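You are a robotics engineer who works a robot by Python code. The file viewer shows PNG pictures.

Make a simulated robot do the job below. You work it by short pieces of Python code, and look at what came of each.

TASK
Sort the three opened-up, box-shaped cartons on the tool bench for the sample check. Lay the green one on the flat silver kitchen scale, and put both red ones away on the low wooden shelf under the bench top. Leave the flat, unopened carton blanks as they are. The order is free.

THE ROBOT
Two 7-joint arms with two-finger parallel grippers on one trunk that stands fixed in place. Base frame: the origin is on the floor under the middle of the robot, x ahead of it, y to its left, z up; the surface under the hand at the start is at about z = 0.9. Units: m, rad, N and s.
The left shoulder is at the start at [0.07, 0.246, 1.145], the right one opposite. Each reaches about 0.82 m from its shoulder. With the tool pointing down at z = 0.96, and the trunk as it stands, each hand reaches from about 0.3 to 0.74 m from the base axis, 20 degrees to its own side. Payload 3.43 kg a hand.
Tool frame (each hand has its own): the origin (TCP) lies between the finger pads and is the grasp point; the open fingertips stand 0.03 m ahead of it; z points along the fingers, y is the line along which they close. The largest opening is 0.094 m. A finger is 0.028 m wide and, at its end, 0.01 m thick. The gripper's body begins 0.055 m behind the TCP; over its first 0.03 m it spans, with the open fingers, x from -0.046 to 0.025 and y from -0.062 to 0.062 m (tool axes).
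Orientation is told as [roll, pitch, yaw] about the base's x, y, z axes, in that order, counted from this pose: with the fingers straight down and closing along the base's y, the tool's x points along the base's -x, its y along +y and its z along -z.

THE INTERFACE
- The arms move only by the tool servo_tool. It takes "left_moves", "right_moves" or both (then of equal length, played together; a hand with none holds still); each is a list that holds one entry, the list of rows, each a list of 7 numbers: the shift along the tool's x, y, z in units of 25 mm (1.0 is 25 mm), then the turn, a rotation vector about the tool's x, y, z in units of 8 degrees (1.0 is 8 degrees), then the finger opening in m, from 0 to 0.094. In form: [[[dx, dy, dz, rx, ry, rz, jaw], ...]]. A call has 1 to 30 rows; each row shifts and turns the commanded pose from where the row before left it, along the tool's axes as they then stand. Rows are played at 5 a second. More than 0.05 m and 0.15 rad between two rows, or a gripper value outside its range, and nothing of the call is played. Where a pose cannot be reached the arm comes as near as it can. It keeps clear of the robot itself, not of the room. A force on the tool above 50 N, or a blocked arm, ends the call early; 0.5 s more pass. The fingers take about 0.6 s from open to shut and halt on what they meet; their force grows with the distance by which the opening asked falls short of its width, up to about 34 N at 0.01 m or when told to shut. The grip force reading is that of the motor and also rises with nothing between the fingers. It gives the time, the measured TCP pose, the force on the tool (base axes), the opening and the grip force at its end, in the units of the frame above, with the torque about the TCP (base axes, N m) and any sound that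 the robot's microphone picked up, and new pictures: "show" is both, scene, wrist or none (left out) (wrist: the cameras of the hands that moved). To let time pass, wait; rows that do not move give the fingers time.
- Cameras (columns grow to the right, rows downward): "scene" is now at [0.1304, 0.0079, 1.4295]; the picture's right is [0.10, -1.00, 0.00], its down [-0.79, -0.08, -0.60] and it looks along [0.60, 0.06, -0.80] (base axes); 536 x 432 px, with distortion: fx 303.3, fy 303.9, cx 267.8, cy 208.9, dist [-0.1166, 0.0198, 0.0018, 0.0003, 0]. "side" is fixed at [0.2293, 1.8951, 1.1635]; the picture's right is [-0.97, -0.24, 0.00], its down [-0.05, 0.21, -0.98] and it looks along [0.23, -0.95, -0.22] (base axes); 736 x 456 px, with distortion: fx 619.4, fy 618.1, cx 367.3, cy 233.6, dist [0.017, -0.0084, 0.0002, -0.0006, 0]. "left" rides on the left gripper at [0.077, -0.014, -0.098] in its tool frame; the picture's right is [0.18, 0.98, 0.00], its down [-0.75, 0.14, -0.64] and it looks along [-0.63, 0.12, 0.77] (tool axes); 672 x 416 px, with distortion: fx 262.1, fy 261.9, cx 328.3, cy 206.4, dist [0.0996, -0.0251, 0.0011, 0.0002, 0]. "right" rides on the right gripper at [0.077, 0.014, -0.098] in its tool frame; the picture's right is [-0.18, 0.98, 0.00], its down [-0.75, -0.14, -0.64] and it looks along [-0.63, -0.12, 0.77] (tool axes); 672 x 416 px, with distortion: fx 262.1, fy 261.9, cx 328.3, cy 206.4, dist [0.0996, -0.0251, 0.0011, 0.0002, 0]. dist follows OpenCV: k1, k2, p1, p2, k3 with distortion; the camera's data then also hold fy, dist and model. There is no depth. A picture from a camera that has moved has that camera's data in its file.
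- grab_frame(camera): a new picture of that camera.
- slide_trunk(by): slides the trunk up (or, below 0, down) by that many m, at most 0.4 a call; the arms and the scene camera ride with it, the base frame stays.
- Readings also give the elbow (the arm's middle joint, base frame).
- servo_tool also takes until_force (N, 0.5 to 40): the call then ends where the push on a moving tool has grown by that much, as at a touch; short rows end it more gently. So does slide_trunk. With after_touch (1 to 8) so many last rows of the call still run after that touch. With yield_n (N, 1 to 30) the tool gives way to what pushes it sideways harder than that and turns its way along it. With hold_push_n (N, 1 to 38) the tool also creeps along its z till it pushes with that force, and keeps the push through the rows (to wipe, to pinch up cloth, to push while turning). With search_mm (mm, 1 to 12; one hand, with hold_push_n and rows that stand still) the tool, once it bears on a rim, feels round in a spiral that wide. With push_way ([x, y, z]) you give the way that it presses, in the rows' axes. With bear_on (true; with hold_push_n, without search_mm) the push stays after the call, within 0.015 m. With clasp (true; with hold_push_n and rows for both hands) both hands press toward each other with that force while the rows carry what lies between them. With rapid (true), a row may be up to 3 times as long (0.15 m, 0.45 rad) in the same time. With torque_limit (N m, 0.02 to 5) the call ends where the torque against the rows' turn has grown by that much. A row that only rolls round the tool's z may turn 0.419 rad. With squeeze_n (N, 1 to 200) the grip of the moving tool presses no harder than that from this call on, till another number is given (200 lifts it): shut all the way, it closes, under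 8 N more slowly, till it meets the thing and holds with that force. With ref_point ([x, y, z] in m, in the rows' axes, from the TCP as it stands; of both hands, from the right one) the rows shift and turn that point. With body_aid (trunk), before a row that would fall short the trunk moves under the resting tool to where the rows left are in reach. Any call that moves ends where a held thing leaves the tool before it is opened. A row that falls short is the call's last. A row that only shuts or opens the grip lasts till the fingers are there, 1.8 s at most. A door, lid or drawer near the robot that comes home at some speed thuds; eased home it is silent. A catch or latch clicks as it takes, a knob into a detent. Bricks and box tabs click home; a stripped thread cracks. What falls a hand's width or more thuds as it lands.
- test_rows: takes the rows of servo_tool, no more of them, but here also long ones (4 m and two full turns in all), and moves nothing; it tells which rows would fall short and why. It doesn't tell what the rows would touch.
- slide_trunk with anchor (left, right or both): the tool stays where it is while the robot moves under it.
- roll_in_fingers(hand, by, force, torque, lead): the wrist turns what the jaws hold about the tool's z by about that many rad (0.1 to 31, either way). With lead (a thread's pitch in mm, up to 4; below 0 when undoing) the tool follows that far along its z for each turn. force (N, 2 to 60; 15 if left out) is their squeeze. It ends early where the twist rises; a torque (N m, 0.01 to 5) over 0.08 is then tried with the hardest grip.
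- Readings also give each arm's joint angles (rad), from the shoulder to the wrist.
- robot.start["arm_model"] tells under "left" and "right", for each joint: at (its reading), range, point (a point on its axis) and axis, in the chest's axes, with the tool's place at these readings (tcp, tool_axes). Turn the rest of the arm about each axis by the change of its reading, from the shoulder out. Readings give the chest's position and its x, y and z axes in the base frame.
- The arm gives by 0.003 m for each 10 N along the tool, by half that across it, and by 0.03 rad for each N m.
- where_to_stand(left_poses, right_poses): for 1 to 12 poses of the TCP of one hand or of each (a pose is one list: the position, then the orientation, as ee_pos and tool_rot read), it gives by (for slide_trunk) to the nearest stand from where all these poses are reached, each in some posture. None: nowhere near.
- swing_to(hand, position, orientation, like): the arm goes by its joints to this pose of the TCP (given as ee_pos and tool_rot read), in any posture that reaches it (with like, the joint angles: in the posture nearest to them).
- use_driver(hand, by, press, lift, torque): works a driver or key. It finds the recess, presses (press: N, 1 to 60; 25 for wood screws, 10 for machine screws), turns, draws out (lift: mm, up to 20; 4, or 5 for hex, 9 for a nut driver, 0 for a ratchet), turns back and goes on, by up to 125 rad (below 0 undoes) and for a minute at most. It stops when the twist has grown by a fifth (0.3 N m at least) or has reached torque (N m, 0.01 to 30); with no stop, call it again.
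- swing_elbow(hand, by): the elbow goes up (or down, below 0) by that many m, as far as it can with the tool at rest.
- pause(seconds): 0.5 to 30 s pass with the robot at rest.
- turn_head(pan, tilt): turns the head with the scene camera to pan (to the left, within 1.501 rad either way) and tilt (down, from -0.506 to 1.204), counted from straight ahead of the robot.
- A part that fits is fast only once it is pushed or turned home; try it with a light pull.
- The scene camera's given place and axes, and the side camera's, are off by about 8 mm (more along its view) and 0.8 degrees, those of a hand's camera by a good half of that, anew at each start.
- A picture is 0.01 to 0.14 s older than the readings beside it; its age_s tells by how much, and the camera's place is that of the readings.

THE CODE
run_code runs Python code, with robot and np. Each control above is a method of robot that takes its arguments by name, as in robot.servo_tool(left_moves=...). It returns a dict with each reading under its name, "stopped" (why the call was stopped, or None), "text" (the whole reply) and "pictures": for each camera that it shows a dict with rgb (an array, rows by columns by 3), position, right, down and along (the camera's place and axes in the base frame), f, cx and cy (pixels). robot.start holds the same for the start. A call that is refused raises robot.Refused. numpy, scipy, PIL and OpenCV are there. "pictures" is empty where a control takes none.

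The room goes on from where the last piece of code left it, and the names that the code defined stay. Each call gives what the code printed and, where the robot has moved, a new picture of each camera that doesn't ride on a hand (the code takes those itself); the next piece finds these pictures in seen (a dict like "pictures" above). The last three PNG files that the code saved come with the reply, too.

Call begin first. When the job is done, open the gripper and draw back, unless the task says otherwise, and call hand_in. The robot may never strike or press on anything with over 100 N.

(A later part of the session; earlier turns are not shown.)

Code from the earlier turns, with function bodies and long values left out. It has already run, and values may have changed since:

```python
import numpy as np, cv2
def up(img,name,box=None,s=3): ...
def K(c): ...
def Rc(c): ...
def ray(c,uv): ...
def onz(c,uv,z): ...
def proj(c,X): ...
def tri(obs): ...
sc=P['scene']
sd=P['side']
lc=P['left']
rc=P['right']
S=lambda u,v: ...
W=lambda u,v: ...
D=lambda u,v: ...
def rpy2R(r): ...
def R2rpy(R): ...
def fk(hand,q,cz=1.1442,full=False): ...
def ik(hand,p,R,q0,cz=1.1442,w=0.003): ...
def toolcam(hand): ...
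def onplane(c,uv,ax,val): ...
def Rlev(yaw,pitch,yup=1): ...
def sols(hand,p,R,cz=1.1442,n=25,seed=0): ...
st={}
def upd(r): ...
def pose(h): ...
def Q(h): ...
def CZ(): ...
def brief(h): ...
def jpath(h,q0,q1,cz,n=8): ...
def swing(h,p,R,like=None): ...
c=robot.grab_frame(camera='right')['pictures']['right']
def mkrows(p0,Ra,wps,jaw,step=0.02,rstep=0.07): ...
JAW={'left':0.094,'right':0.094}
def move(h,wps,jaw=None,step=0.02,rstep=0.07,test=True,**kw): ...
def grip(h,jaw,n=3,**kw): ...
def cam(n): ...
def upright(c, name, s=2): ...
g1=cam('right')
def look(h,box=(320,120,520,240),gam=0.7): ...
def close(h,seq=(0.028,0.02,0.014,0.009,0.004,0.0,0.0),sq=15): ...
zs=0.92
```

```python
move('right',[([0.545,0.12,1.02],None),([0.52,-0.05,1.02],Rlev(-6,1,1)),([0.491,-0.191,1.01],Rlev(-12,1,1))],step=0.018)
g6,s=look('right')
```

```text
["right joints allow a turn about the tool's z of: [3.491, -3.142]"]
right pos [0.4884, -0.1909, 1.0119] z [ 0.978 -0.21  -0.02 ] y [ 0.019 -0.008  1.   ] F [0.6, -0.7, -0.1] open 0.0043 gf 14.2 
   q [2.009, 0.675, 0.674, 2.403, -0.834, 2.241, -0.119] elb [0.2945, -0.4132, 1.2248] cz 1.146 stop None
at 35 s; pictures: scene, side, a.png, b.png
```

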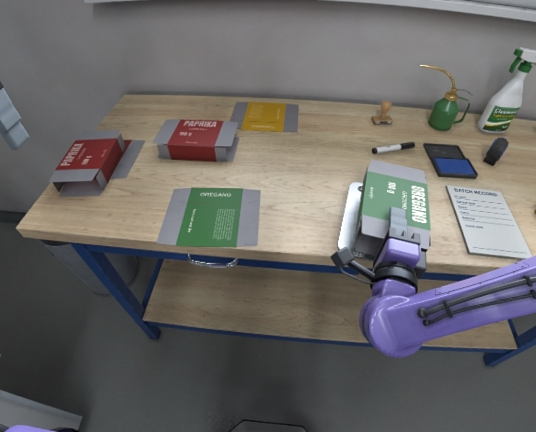

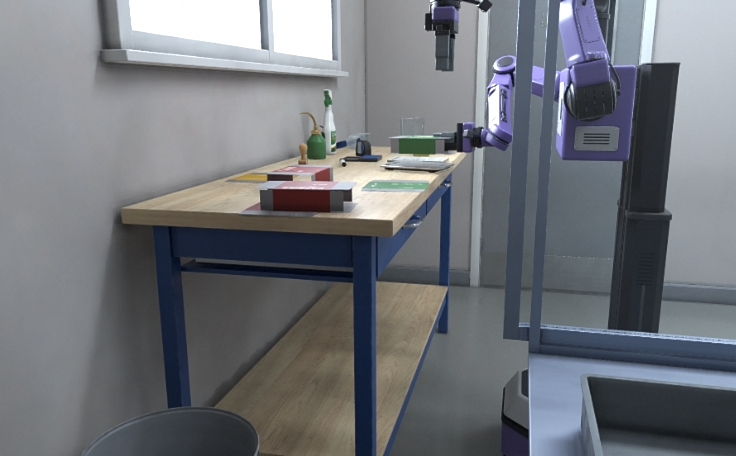

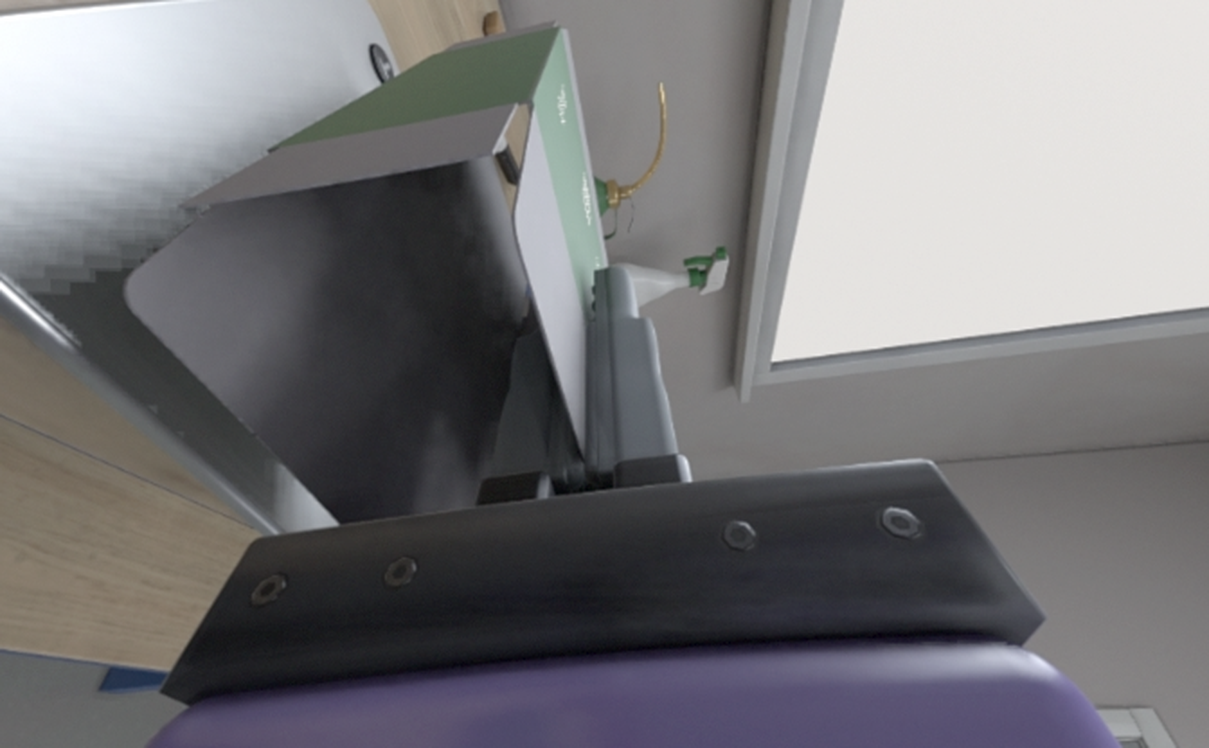

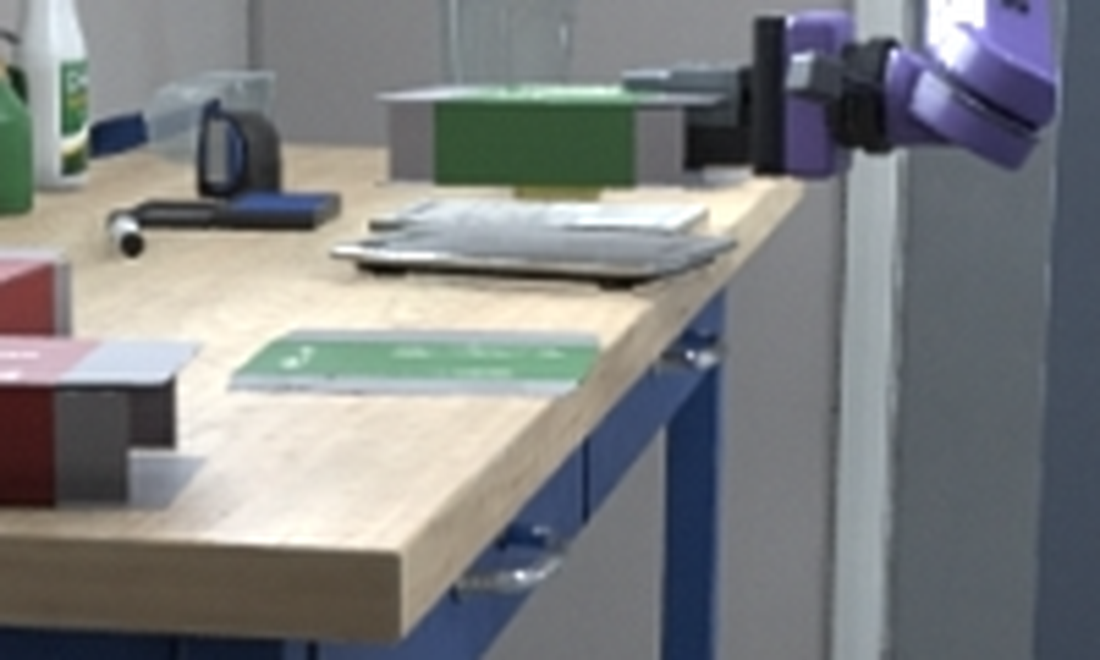

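```python
move('right',[([0.495,-0.191,0.985],Rlev(-12,1,1))],step=0.008)
move('right',[([0.495,-0.191,0.969],Rlev(-12,1,1))],step=0.002,until_force=3)
r=upd(robot.pause(seconds=0.5));brief('right')
g7,s=look('right')
```

```text
["right joints allow a turn about the tool's z of: [3.491, -3.142]"]
right pos [0.4954, -0.1908, 0.9837] z [ 0.977 -0.213 -0.015] y [0.016 0.002 1.   ] F [0.7, -0.2, 0.2] open 0.0043 gf 13.9 
   q [1.939, 0.621, 0.642, 2.332, -0.885, 2.262, -0.084] elb [0.3069, -0.3997, 1.2076] cz 1.146 stop None
["right joints allow a turn about the tool's z of: [3.491, -3.142]", 'heard: click']
right pos [0.4962, -0.1898, 0.9706] z [ 0.979 -0.205 -0.008] y [ 0.007 -0.006  1.   ] F [0.1, 0.4, 0.7] open 0.0043 gf 14.7 
   q [1.904, 0.593, 0.623, 2.304, -0.927, 2.286, -0.059] elb [0.3139, -0.3946, 1.2036] cz 1.146 stop None
right pos [0.4962, -0.1898, 0.9704] z [ 0.979 -0.205 -0.008] y [ 0.007 -0.006  1.   ] F [-0.8, -0.3, 1.7] open 0.0042 gf 14.5 
   q [1.904, 0.593, 0.621, 2.304, -0.927, 2.286, -0.059] elb [0.3139, -0.3946, 1.2036] cz 1.146 stop None
at 39 s; pictures: scene, side, a.png, b.png
```

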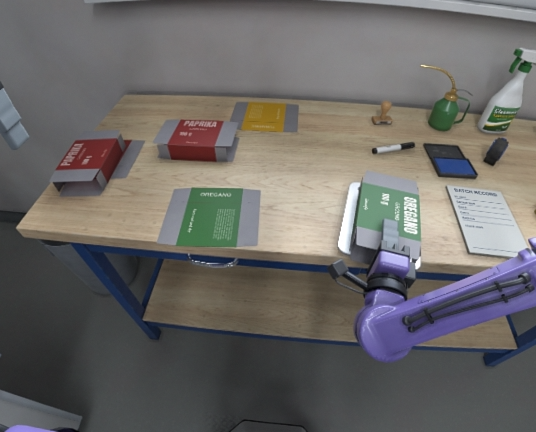

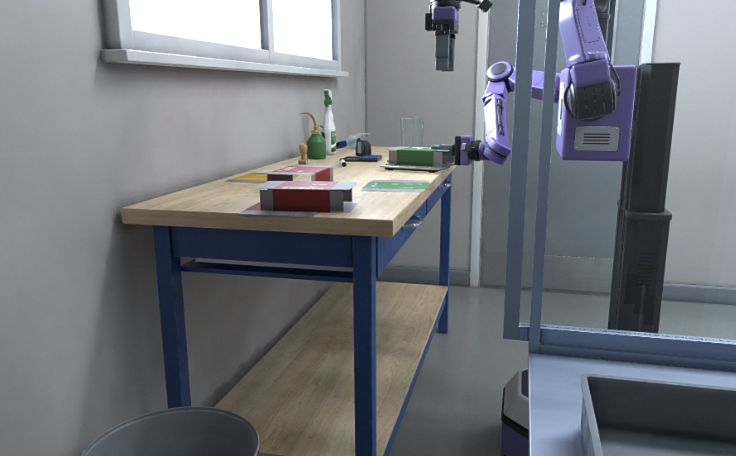

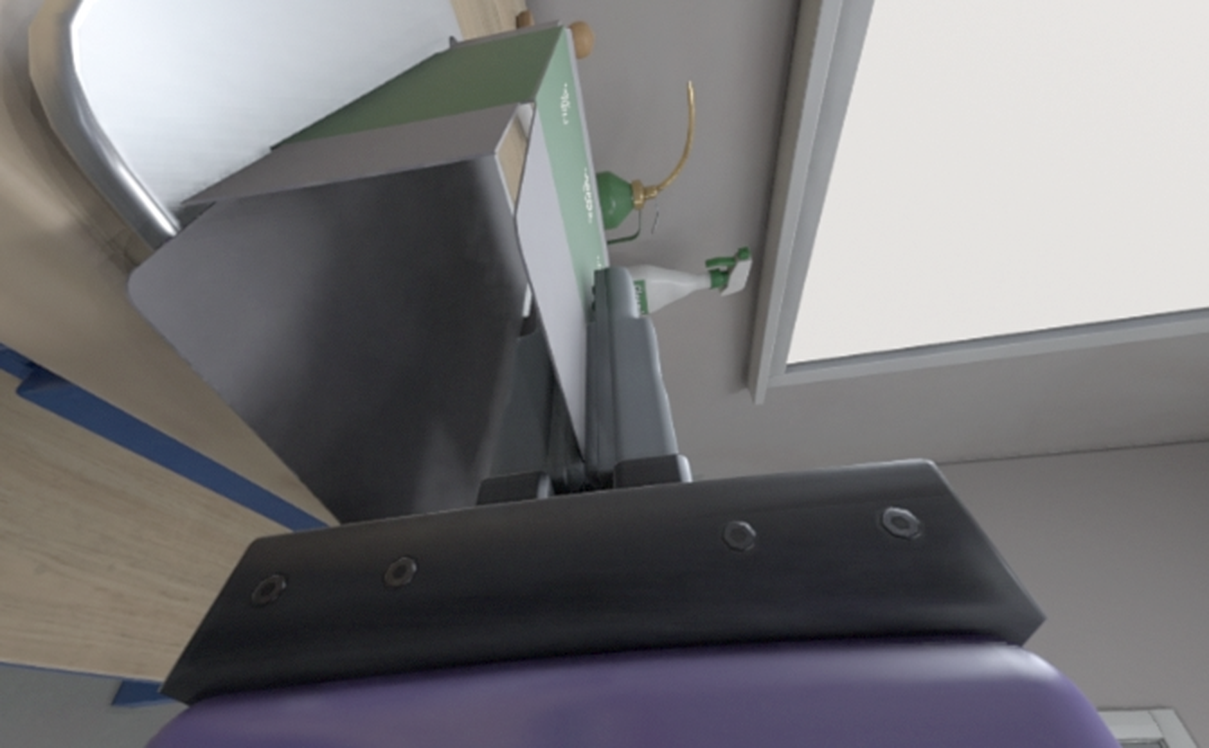

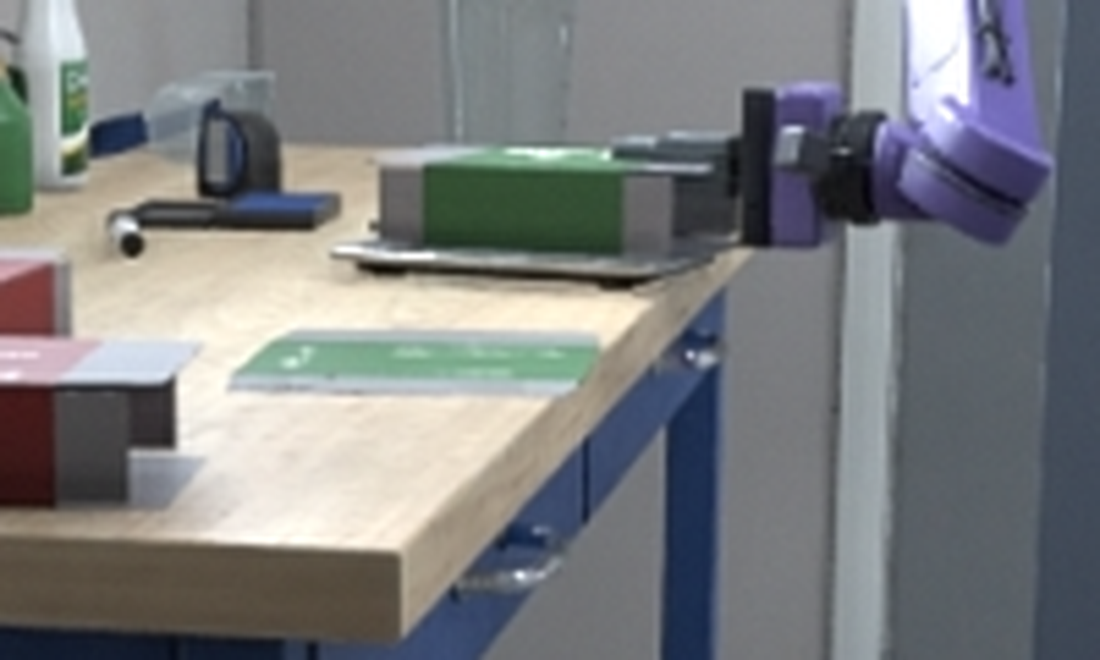

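```python
move('right',[([0.496,-0.190,0.995],Rlev(-12,1,1))],step=0.008)
move('right',[([0.50,-0.07,1.0],Rlev(0,1,1))],step=0.015)
r=upd(robot.turn_head(pan=-0.35,tilt=0.8)); s5=r['pictures']['scene']
uv=proj(s5,[0.66,-0.21,0.918])[0];print(uv)
up(s5['rgb'],'a.png',(int(uv[0])-60,int(uv[1])-40,int(uv[0])+60,int(uv[1])+80),8)
up(g7['rgb'],'b.png',(200,0,340,70),8)
up(g6['rgb'],'c.png',(160,0,300,70),8)
```

```text
["right joints allow a turn about the tool's z of: [3.491, -3.142]"]
right pos [0.4965, -0.1913, 0.993] z [ 0.979 -0.205 -0.024] y [ 0.023 -0.004  1.   ] F [0.9, 0.4, 0.0] open 0.0044 gf 14.3 
   q [1.967, 0.651, 0.654, 2.354, -0.846, 2.217, -0.075] elb [0.3004, -0.4071, 1.2176] cz 1.146 stop None
["right joints allow a turn about the tool's z of: [3.665, -2.618]"]
right pos [0.4979, -0.0685, 1.0014] z [ 1.    -0.001 -0.022] y [0.022 0.003 1.   ] F [-0.5, 0.5, -0.2] open 0.0044 gf 14.0 
   q [1.855, 0.391, 0.86, 2.234, -0.768, 2.173, -0.113] elb [0.34, -0.3364, 1.2051] cz 1.1471 stop None
[262.8397 195.2437]
at 44 s; pictures: scene, side, a.png, b.png, c.png
```

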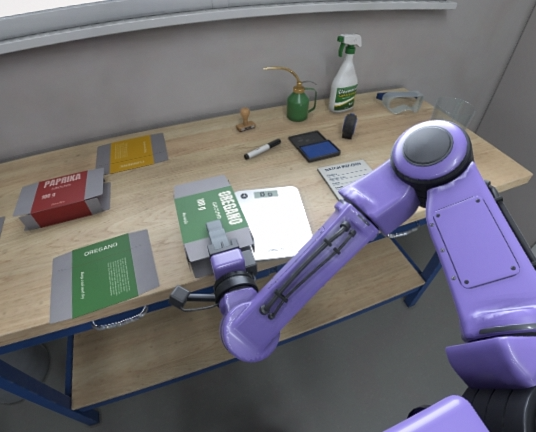

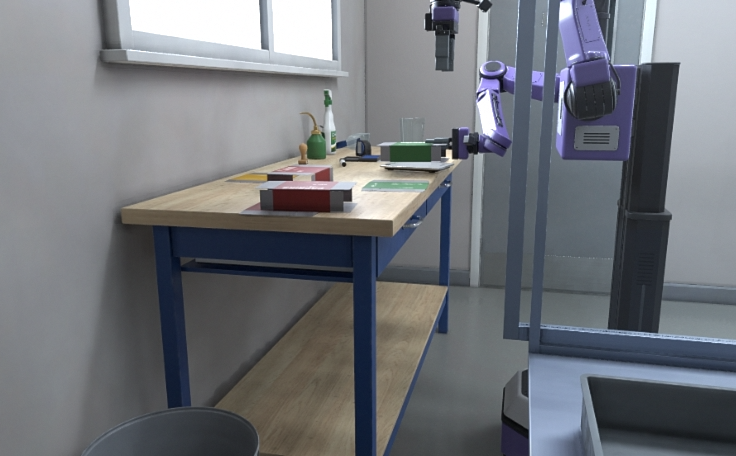

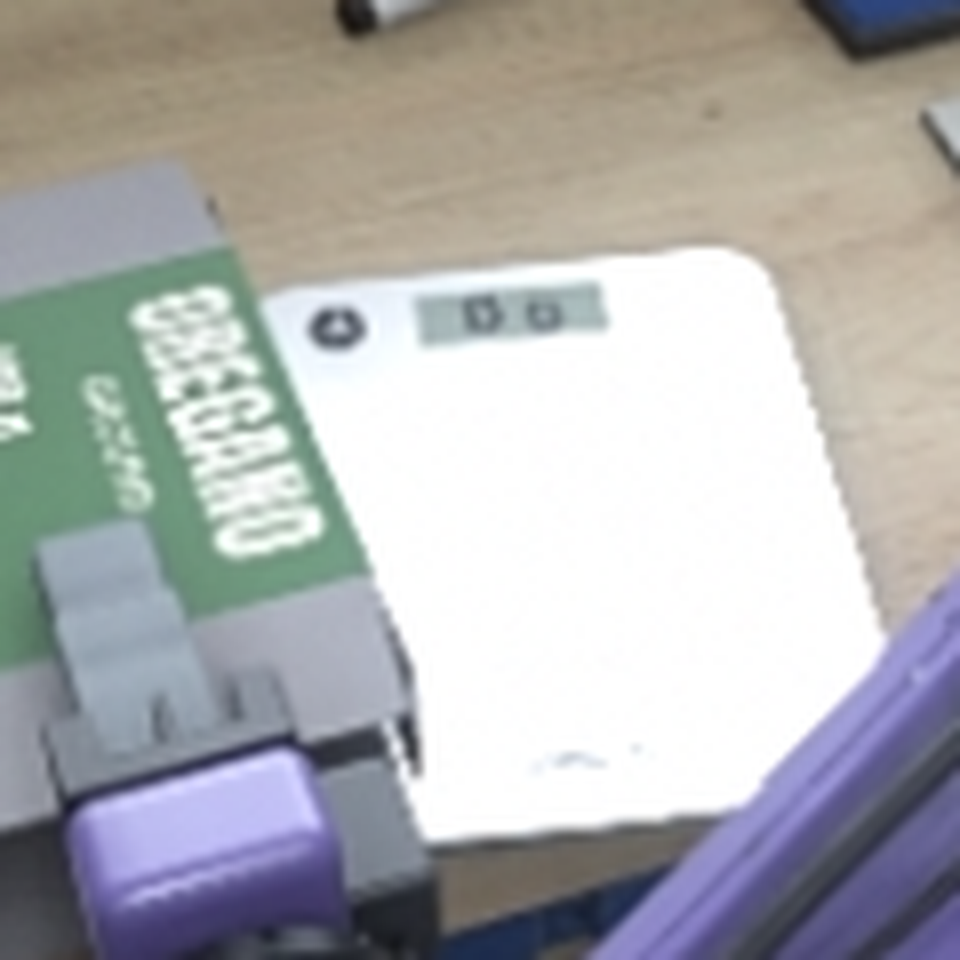

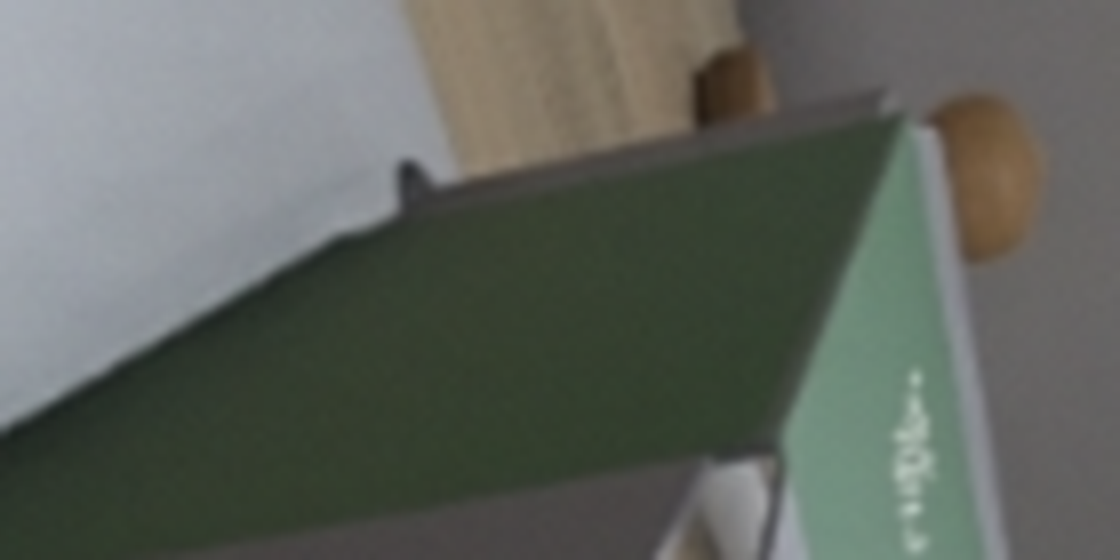

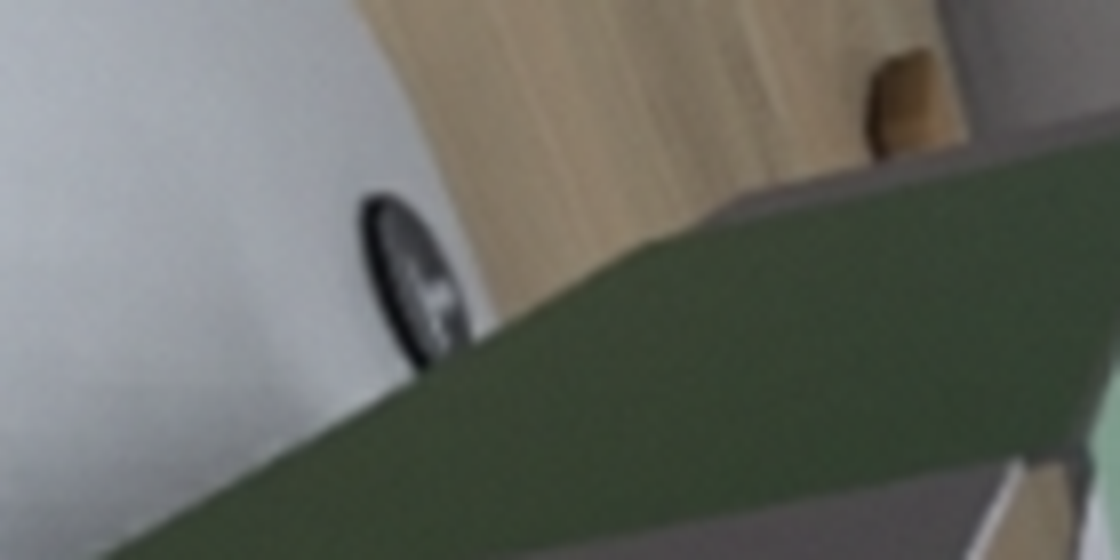

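```python
move('right',[([0.489,-0.186,1.0],Rlev(-22,0.5,1)),([0.489,-0.186,0.982],None)],step=0.012)
g8,s=look('right')
up(g8['rgb'],'c.png',(160,0,300,70),8)
```

```text
["right joints allow a turn about the tool's z of: [3.665, -3.142]"]
right pos [0.4906, -0.185, 0.9817] z [ 0.927 -0.376 -0.008] y [ 0.007 -0.003  1.   ] F [0.1, -1.1, -1.0] open 0.0044 gf 14.3 
   q [1.958, 0.417, 0.66, 2.267, -0.805, 2.573, -0.161] elb [0.3298, -0.3462, 1.2278] cz 1.1453 stop None
at 47 s; pictures: scene, side, a.png, b.png, c.png
```

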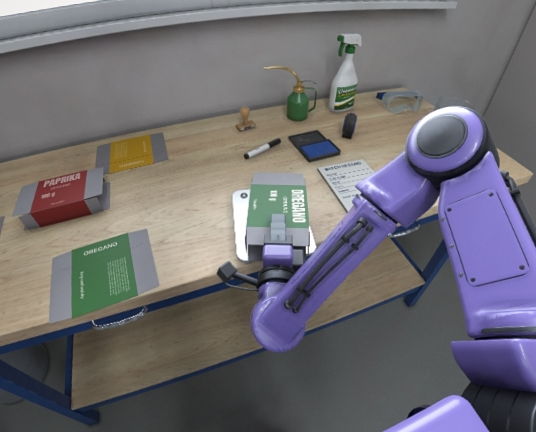

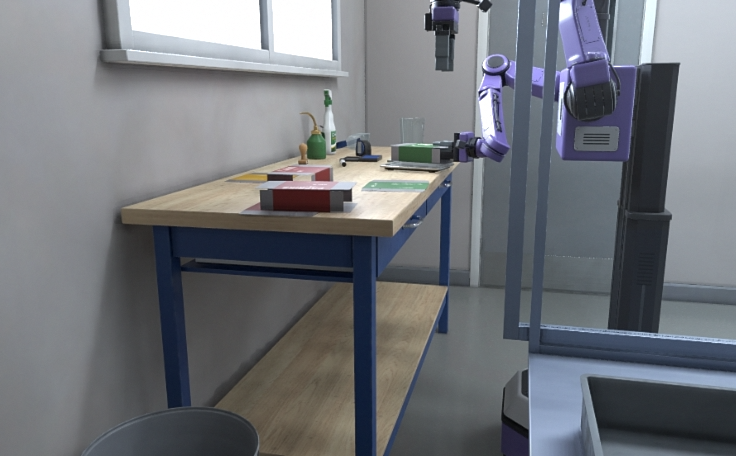

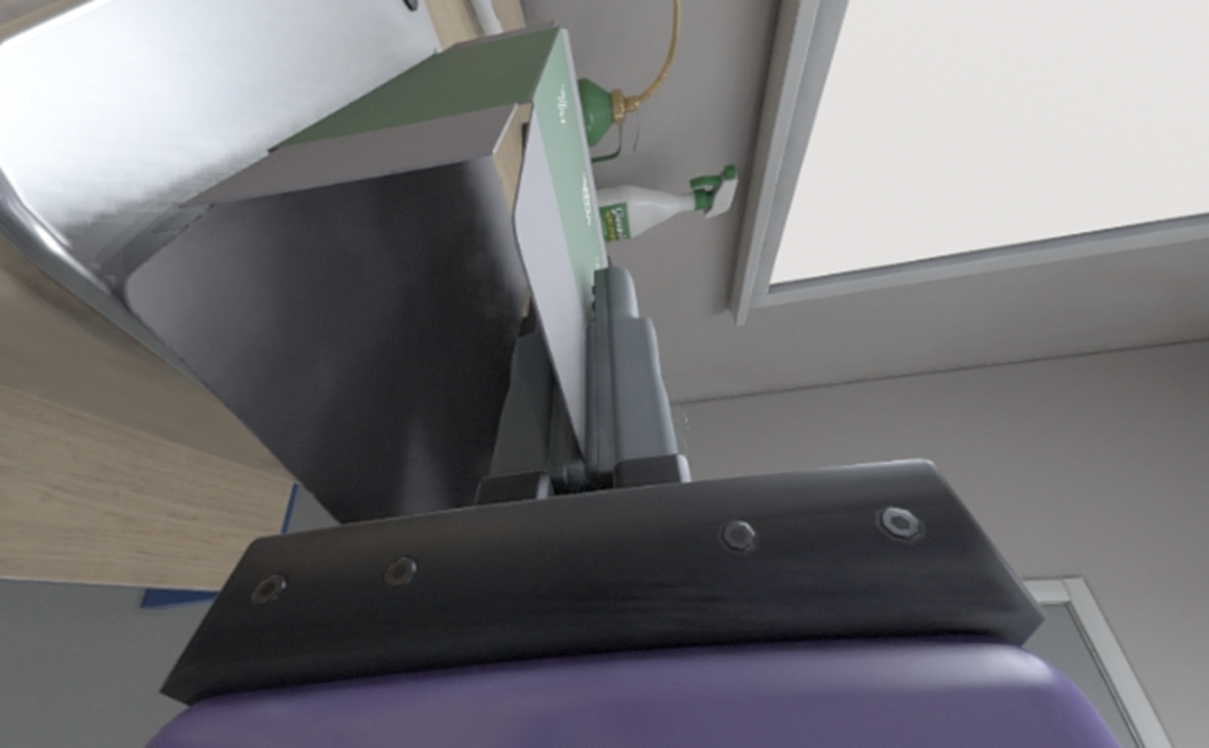

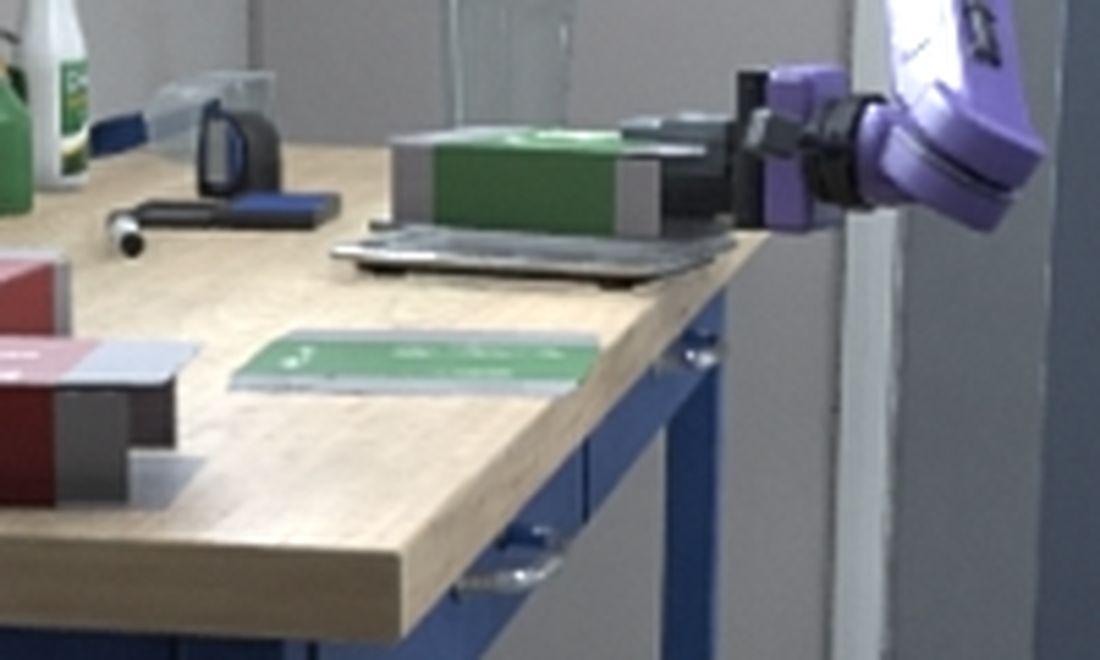

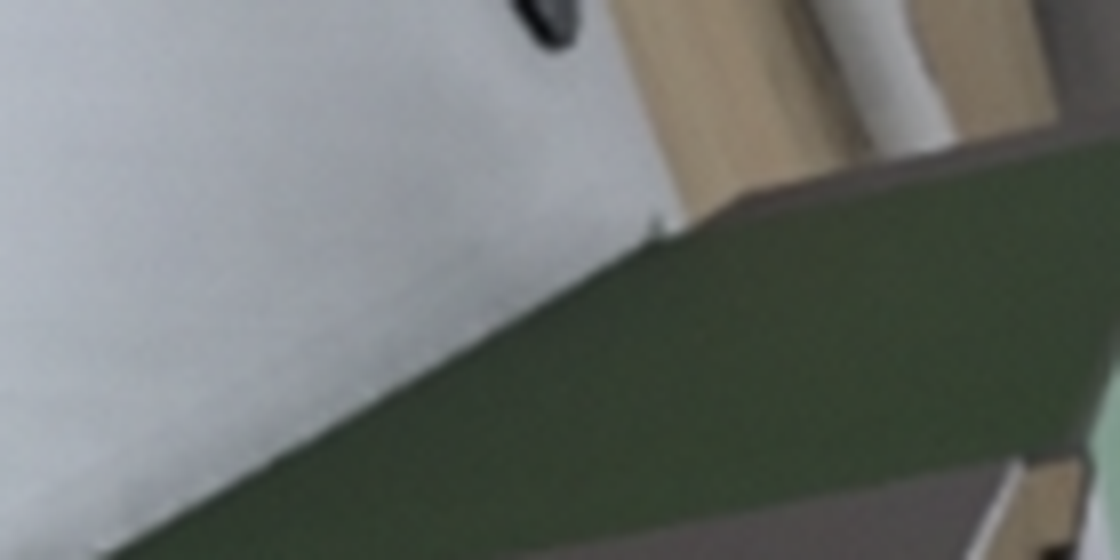

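```python
move('right',[([0.490,-0.1855,0.9705],Rlev(-22,0.5,1))],step=0.002,until_force=2.5)
JAW['right']=0.032
upd(robot.servo_tool(right_moves=[[[0,0,0,0,0,0,j] for j in (0.008,0.016,0.024,0.032,0.032)]])); brief('right'); print([l for l in st['text'].split('\n') if 'heard' in l])
g9=cam('right'); up(g9['rgb'],'c.png',None,1.5)
p,R=pose('right')
move('right',[(p-0.09*np.array([0.927,-0.375,0]),None)],step=0.008)
g10,s=look('right')
```

```text
["right joints allow a turn about the tool's z of: [3.665, -3.142]"]
right pos [0.4898, -0.1868, 0.9699] z [ 0.926 -0.377 -0.006] y [ 0.006 -0.001  1.   ] F [0.1, 0.5, 0.7] open 0.0044 gf 14.0 
   q [1.932, 0.394, 0.639, 2.244, -0.824, 2.587, -0.141] elb [0.3368, -0.3431, 1.2201] cz 1.1453 stop None
right pos [0.49, -0.1871, 0.9709] z [ 0.926 -0.377 -0.005] y [ 0.005 -0.001  1.   ] F [0.4, -0.6, -0.6] open 0.0318 gf 0.1 
   q [1.922, 0.407, 0.649, 2.243, -0.845, 2.597, -0.166] elb [0.3346, -0.343, 1.2177] cz 1.1443 stop None
[]
["right joints allow a turn about the tool's z of: [2.793, -1.745]"]
right pos [0.4068, -0.1535, 0.9699] z [ 0.926 -0.377 -0.005] y [ 0.005 -0.001  1.   ] F [0.3, 0.3, -0.2] open 0.0318 gf 0.0 
   q [2.089, -0.073, 0.606, 2.389, -0.534, 2.88, 0.065] elb [0.3314, -0.209, 1.2644] cz 1.1447 stop None
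at 53 s; pictures: scene, side, c.png, a.png, b.png
```

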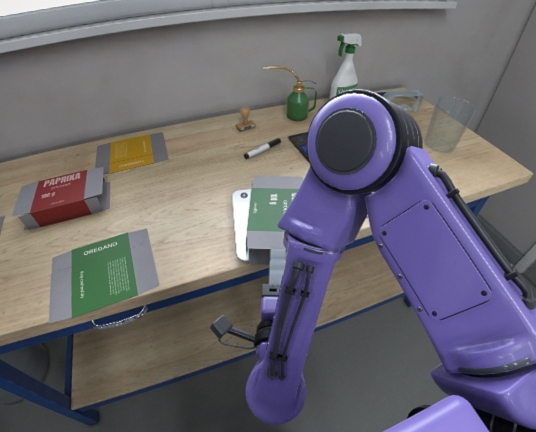

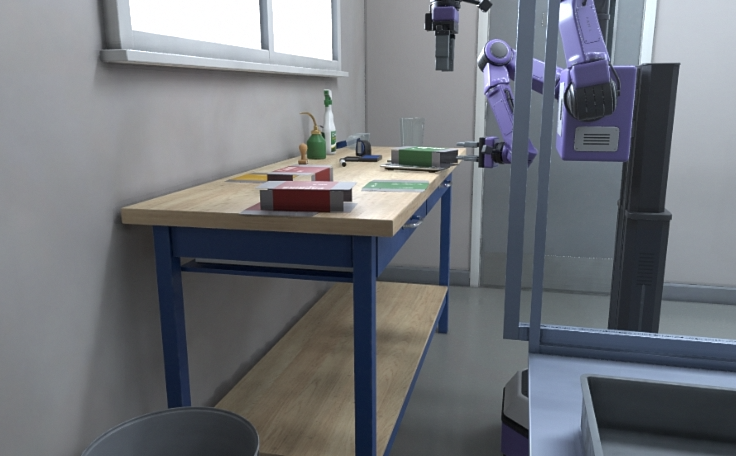

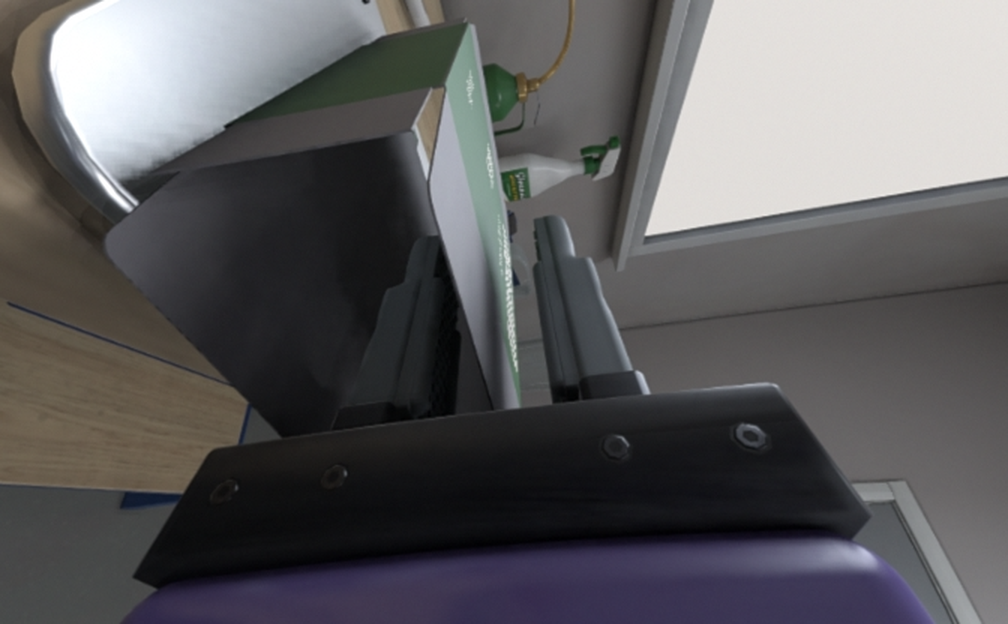

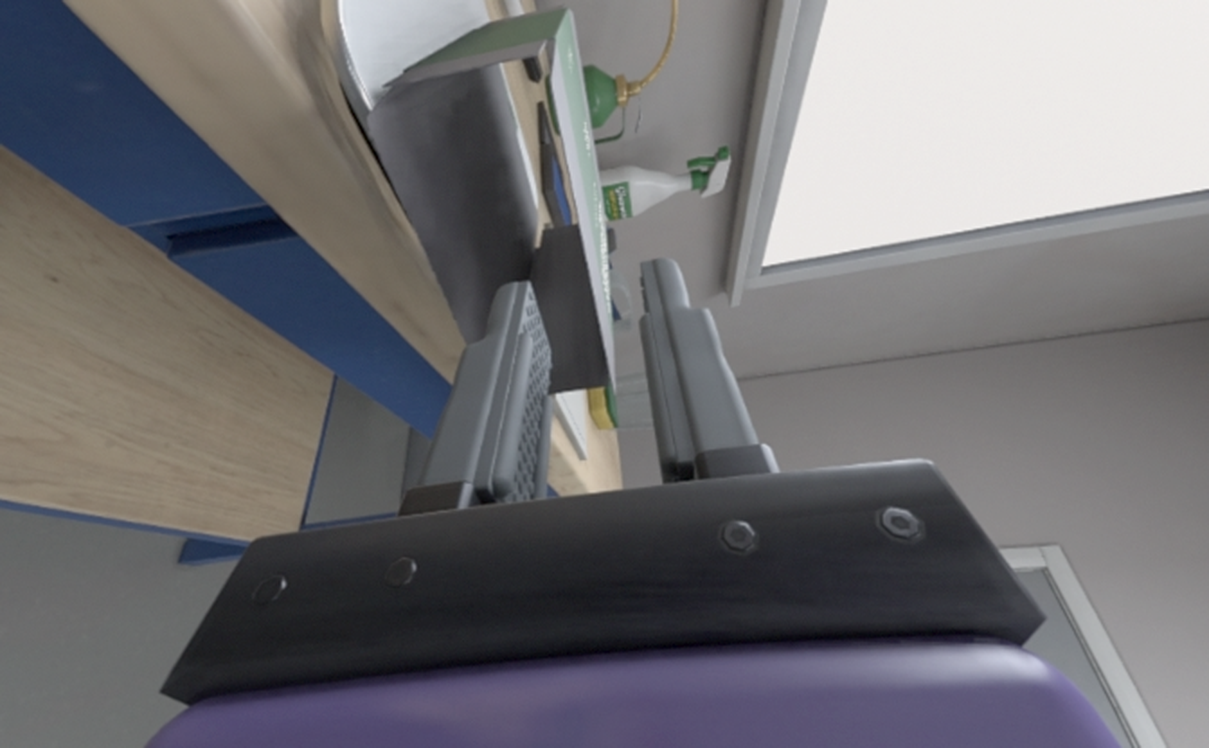

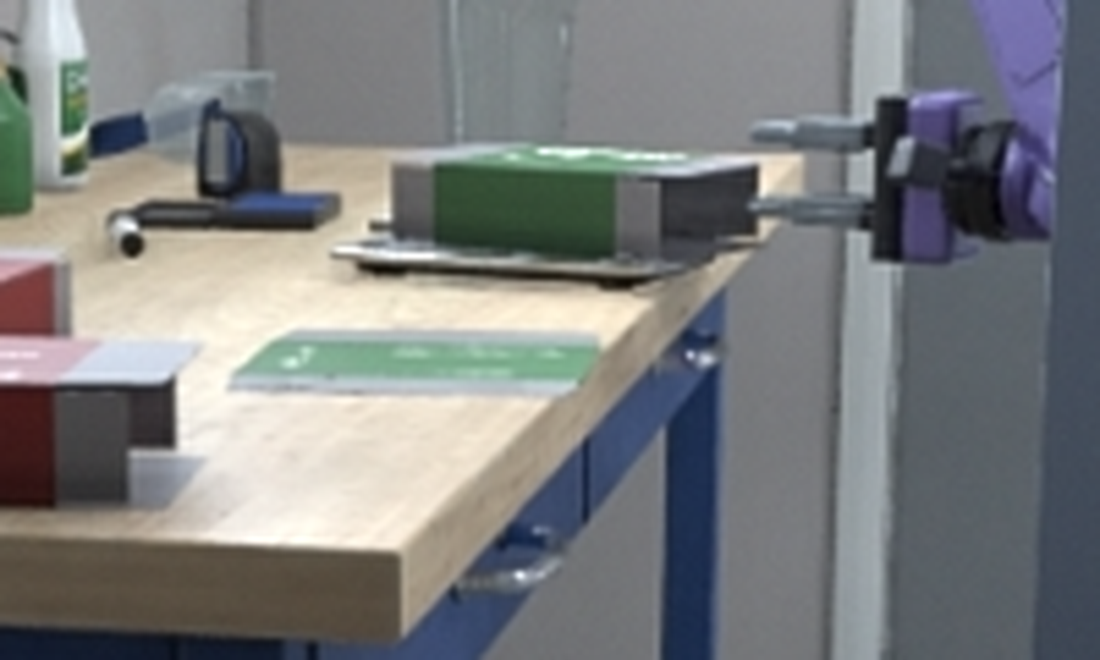

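```python
move('right',[([0.402,-0.150,1.0],Rlev(-20,5,1)),([0.41,-0.15,1.09],Rlev(-10,25,1))],step=0.015)
pP=np.array([0.27,-0.42,1.02]);RP=Rlev(0,90,1)
qP,e=ik('right',pP,RP,Q('right'),CZ());print(qP,e); jpath('right',Q('right'),qP,CZ())
for yup in (-1,):
    print('left yup',yup); o=sols('left',[0.637,0.535,0.955],Rlev(6,3,yup),n=30)
```

```text
TEST: right hand would fall short: row 4, 5, 6, 7, 8, 9, 10 (row 4: joint 4 at its end (1 is at the shoulder); short by 0.009 m and 0.035 rad; the last pose is in reach with the trunk moved by -0.15 m; with body_aid the robot looks for a place from which the rows are in reach)
[ 2.1255  2.0764  1.3825  2.442   0.5879  2.5805 -2.2148] 0.00019822747308246568
0.0 tcp [ 0.407 -0.154  0.971] wr [ 0.231 -0.083  0.972] el [ 0.332 -0.208  1.266]
0.12 tcp [ 0.411 -0.195  0.983] wr [ 0.261 -0.082  1.01 ] el [ 0.33  -0.284  1.269]
0.25 tcp [ 0.409 -0.235  0.994] wr [ 0.292 -0.097  1.051] el [ 0.312 -0.357  1.262]
0.38 tcp [ 0.4   -0.274  1.002] wr [ 0.32  -0.127  1.093] el [ 0.278 -0.423  1.246]
0.5 tcp [ 0.385 -0.31   1.009] wr [ 0.34  -0.172  1.132] el [ 0.23  -0.477  1.221]
0.62 tcp [ 0.364 -0.344  1.014] wr [ 0.347 -0.23   1.165] el [ 0.172 -0.515  1.19 ]
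0.75 tcp [ 0.338 -0.374  1.017] wr [ 0.339 -0.294  1.19 ] el [ 0.107 -0.535  1.154]
0.88 tcp [ 0.306 -0.399  1.019] wr [ 0.313 -0.36   1.205] el [ 0.04  -0.534  1.117]
1.0 tcp [ 0.27 -0.42  1.02] wr [ 0.27 -0.42  1.21] el [-0.025 -0.514  1.08 ]
left yup -1
[ 0.51  0.   -2.31  1.5   0.6   0.97 -2.97] [0.229 0.269 0.902] 0.03
[ 0.51  0.   -2.31  1.5   0.59  0.97 -2.97] [0.229 0.269 0.902] 0.03
[ 0.45  1.32  2.38  1.5   2.17 -0.38 -2.16] [0.13  0.521 1.07 ] 0.18
[ 0.46  1.32  2.38  1.5  -1.16  0.38  0.79] [0.13  0.521 1.071] 0.19
[ 0.5   1.33  2.32  1.5  -1.16  0.39  0.8 ] [0.131 0.522 1.074] 0.24
[ 0.54  1.34  2.28  1.5   2.18 -0.4  -2.12] [0.132 0.522 1.077] 0.29
[ 0.76  1.37  2.01  1.5   2.19 -0.45 -2.04] [0.137 0.524 1.091] 0.56
[ 0.87  1.38  1.87  1.5  -1.19  0.48  0.89] [0.14  0.525 1.097] 0.7
[ 0.98  1.38  1.74  1.5   2.2  -0.49 -1.98] [0.142 0.525 1.102] 0.66
[ 1.02  1.38  1.69  1.5  -1.19  0.5   0.92] [0.143 0.525 1.104] 0.87
[ 1.27  1.38  1.4   1.5  -1.19  0.54  0.95] [0.148 0.525 1.115] 1.01
[ 1.64  1.35  0.97  1.5  -1.19  0.61  1.01] [0.158 0.523 1.133] 1.01
[ 1.69  1.34  0.9   1.5   2.27 -0.63 -1.8 ] [0.16  0.523 1.137] 0.59
[ 1.72 -0.02 -0.86  1.5  -0.52  1.52  2.  ] [0.359 0.264 1.169] 0.39
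[ 2.11  1.12  0.26  1.5  -1.15  0.85  1.16] [0.198 0.504 1.188] 0.85
[ 2.04  0.4  -0.42  1.5  -0.86  1.36  1.6 ] [0.316 0.371 1.237] 0.8
at 53 s; pictures: scene, side
```

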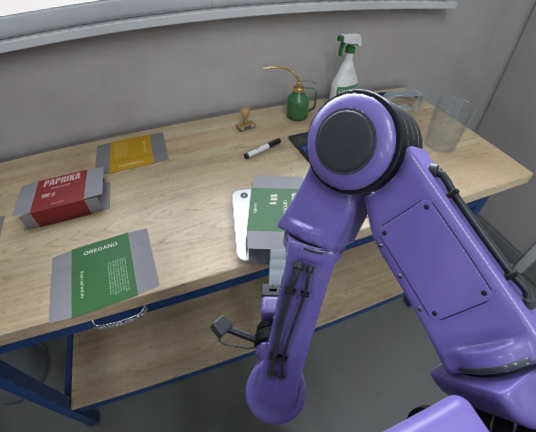

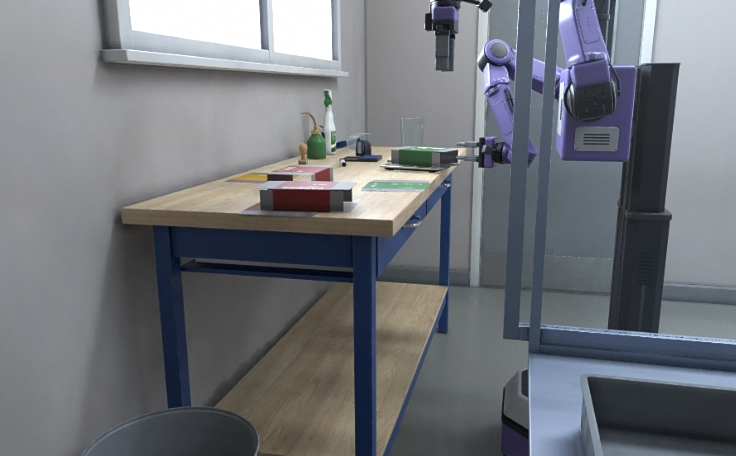

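```python
upd(robot.slide_trunk(by=0.10)); brief('right'); brief('left')
pP=np.array([0.27,-0.52,1.12]);RP=Rlev(-30,80,1)
qP,e=ik('right',pP,RP,Q('right'),CZ());print(qP,e); jpath('right',Q('right'),qP,CZ())
```

```text
right pos [0.4064, -0.1544, 1.0694] z [ 0.926 -0.377 -0.005] y [0.006 0.001 1.   ] F [0.2, 0.3, -0.5] open 0.0318 gf 0.1 
   q [2.086, -0.082, 0.604, 2.384, -0.515, 2.868, 0.084] elb [0.3283, -0.2051, 1.3645] cz 1.2434 stop None
left pos [0.4125, 0.4179, 1.3374] z [ 0.     0.001 -1.   ] y [0.    1.    0.001] F [0.1, 0.7, 0.5] open 0.0939 gf 0.1 
   q [2.958, -0.175, -0.672, 1.611, 0.815, -1.805, -0.106] elb [0.1458, 0.2161, 1.5241] cz 1.2434 stop None
[ 2.1505  2.2341  1.435   2.2857  0.4735  2.4419 -1.9649] 0.0001670836962643798
0.0 tcp [ 0.406 -0.153  1.068] wr [ 0.23  -0.082  1.069] el [ 0.332 -0.206  1.364]
0.12 tcp [ 0.421 -0.192  1.085] wr [ 0.27 -0.08  1.11] el [ 0.33  -0.287  1.368]
0.25 tcp [ 0.429 -0.236  1.101] wr [ 0.311 -0.099  1.156] el [ 0.308 -0.366  1.36 ]
0.38 tcp [ 0.43  -0.284  1.115] wr [ 0.346 -0.138  1.203] el [ 0.269 -0.435  1.342]
0.5 tcp [ 0.42  -0.336  1.126] wr [ 0.368 -0.198  1.247] el [ 0.214 -0.489  1.313]
0.62 tcp [ 0.4   -0.388  1.132] wr [ 0.372 -0.273  1.281] el [ 0.149 -0.524  1.277]
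0.75 tcp [ 0.369 -0.438  1.134] wr [ 0.353 -0.356  1.304] el [ 0.078 -0.537  1.237]
0.88 tcp [ 0.325 -0.483  1.129] wr [ 0.308 -0.436  1.313] el [ 0.007 -0.526  1.195]
1.0 tcp [ 0.27 -0.52  1.12] wr [ 0.242 -0.503  1.307] el [-0.058 -0.493  1.155]
at 55 s; pictures: scene, side
```

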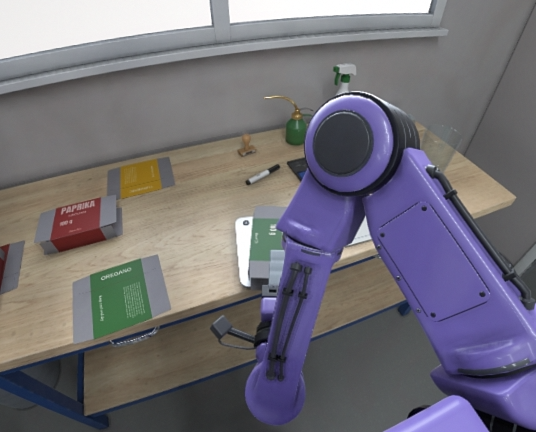

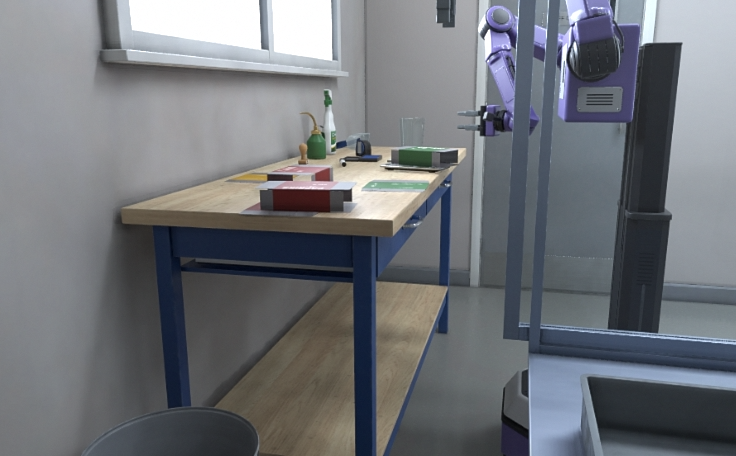

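```python
swing('right',pP,RP,qP)
r=upd(robot.turn_head(pan=0.2,tilt=0.9))
print('base',onplane(sd,(522,372),1,0.1),onplane(sd,(503,388),1,0.1))
q=np.array([2.04,0.4,-0.42,1.5,-0.86,1.36,1.6])
seq=[([0.52,0.52,1.15],(6,15),1.243),([0.54,0.525,0.96],(6,3),1.145),([0.637,0.535,0.955],(6,3),1.145),([0.6,0.5,1.05],(0,3),1.145),([0.48,0.33,1.05],(-35,3),1.145),([0.33,0.15,1.03],(-75,3),1.145),([0.30,0.10,0.97],(-80,3),1.145),([0.30,0.10,0.42],(-80,3),0.58),([0.48,0.22,0.42],(-35,3),0.58),([0.66,0.33,0.40],(0,3),0.58),([0.66,0.33,0.305],(0,1),0.55)]
for p,(y,pt),cz in seq:
    q,e=ik('left',np.array(p),Rlev(y,pt,-1),q,cz); print(p,q.round(2),round(e,4),fk('left',q,cz,True)[2][3].round(3))
qL,e=ik('left',np.array([0.52,0.52,1.15]),Rlev(6,15,-1),np.array([2.04,0.4,-0.42,1.5,-0.86,1.36,1.6]),CZ())
jpath('left',Q('left'),qL,CZ())
```

```text
right pos [0.2704, -0.5199, 1.1199] z [ 0.152 -0.09  -0.984] y [ 0.853 -0.492  0.176] F [0.5, 0.8, 0.8] open 0.0318 gf 0.0 
   q [2.131, 2.238, 1.443, 2.29, 0.496, 2.41, -1.943] elb [-0.0592, -0.4913, 1.1618] cz 1.2437 stop None
base [0.1888 0.1    0.3432] [0.2421 0.1    0.2842]
[0.52, 0.52, 1.15] [ 2.52  0.15 -0.77  2.07 -1.12  1.3   1.81] 0.0 [0.251 0.31  1.461]
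[0.54, 0.525, 0.96] [ 2.16  0.37 -0.57  1.87 -1.02  1.69  1.43] 0.0001 [0.303 0.366 1.272]
[0.637, 0.535, 0.955] [ 2.02  0.38 -0.43  1.5  -0.85  1.37  1.61] 0.0 [0.319 0.366 1.237]
[0.6, 0.5, 1.05] [ 2.36  0.26 -0.58  1.81 -1.04  1.42  1.67] 0.0 [0.281 0.337 1.323]
[0.48, 0.33, 1.05] [ 2.67  0.39 -0.55  2.23 -1.81  1.65  1.37] 0.0 [0.21  0.37  1.368]
[0.33, 0.15, 1.03] [ 2.66  0.43 -0.31  2.48 -2.3   1.59  1.2 ] 0.0084 [0.216 0.376 1.361]
[0.3, 0.1, 0.97] [ 2.34  0.46 -0.09  2.48 -2.17  1.47  0.98] 0.0007 [0.277 0.376 1.303]
[0.3, 0.1, 0.42] [ 2.38  0.46 -0.1   2.48 -2.19  1.48  1.03] 0.0085 [0.269 0.376 0.748]
[0.48, 0.22, 0.42] [ 2.44  0.51 -0.16  2.32 -1.5   1.52  1.01] 0.0 [0.254 0.392 0.752]
[0.66, 0.33, 0.4] [ 2.15  0.46  0.09  1.77 -0.71  1.28  1.03] 0.0001 [0.304 0.371 0.699]
[0.66, 0.33, 0.305] [ 1.91  0.42  0.12  1.62 -0.78  1.43  1.03] 0.0 [0.33  0.36  0.612]
0.0 tcp [0.413 0.417 1.337] wr [0.413 0.417 1.527] el [0.145 0.214 1.523]
0.12 tcp [0.435 0.47  1.297] wr [0.419 0.437 1.483] el [0.16  0.226 1.52 ]
0.25 tcp [0.452 0.525 1.265] wr [0.421 0.454 1.439] el [0.175 0.238 1.515]
0.38 tcp [0.469 0.57  1.242] wr [0.418 0.468 1.395] el [0.19  0.25  1.509]
0.5 tcp [0.488 0.599 1.225] wr [0.41  0.48  1.352] el [0.204 0.262 1.502]
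0.62 tcp [0.507 0.606 1.207] wr [0.398 0.49  1.31 ] el [0.217 0.274 1.493]
0.75 tcp [0.523 0.592 1.187] wr [0.381 0.496 1.27 ] el [0.229 0.286 1.484]
0.88 tcp [0.529 0.561 1.167] wr [0.361 0.5   1.233] el [0.241 0.298 1.473]
1.0 tcp [0.52 0.52 1.15] wr [0.337 0.501 1.199] el [0.252 0.31  1.462]
at 60 s; pictures: scene, side
```

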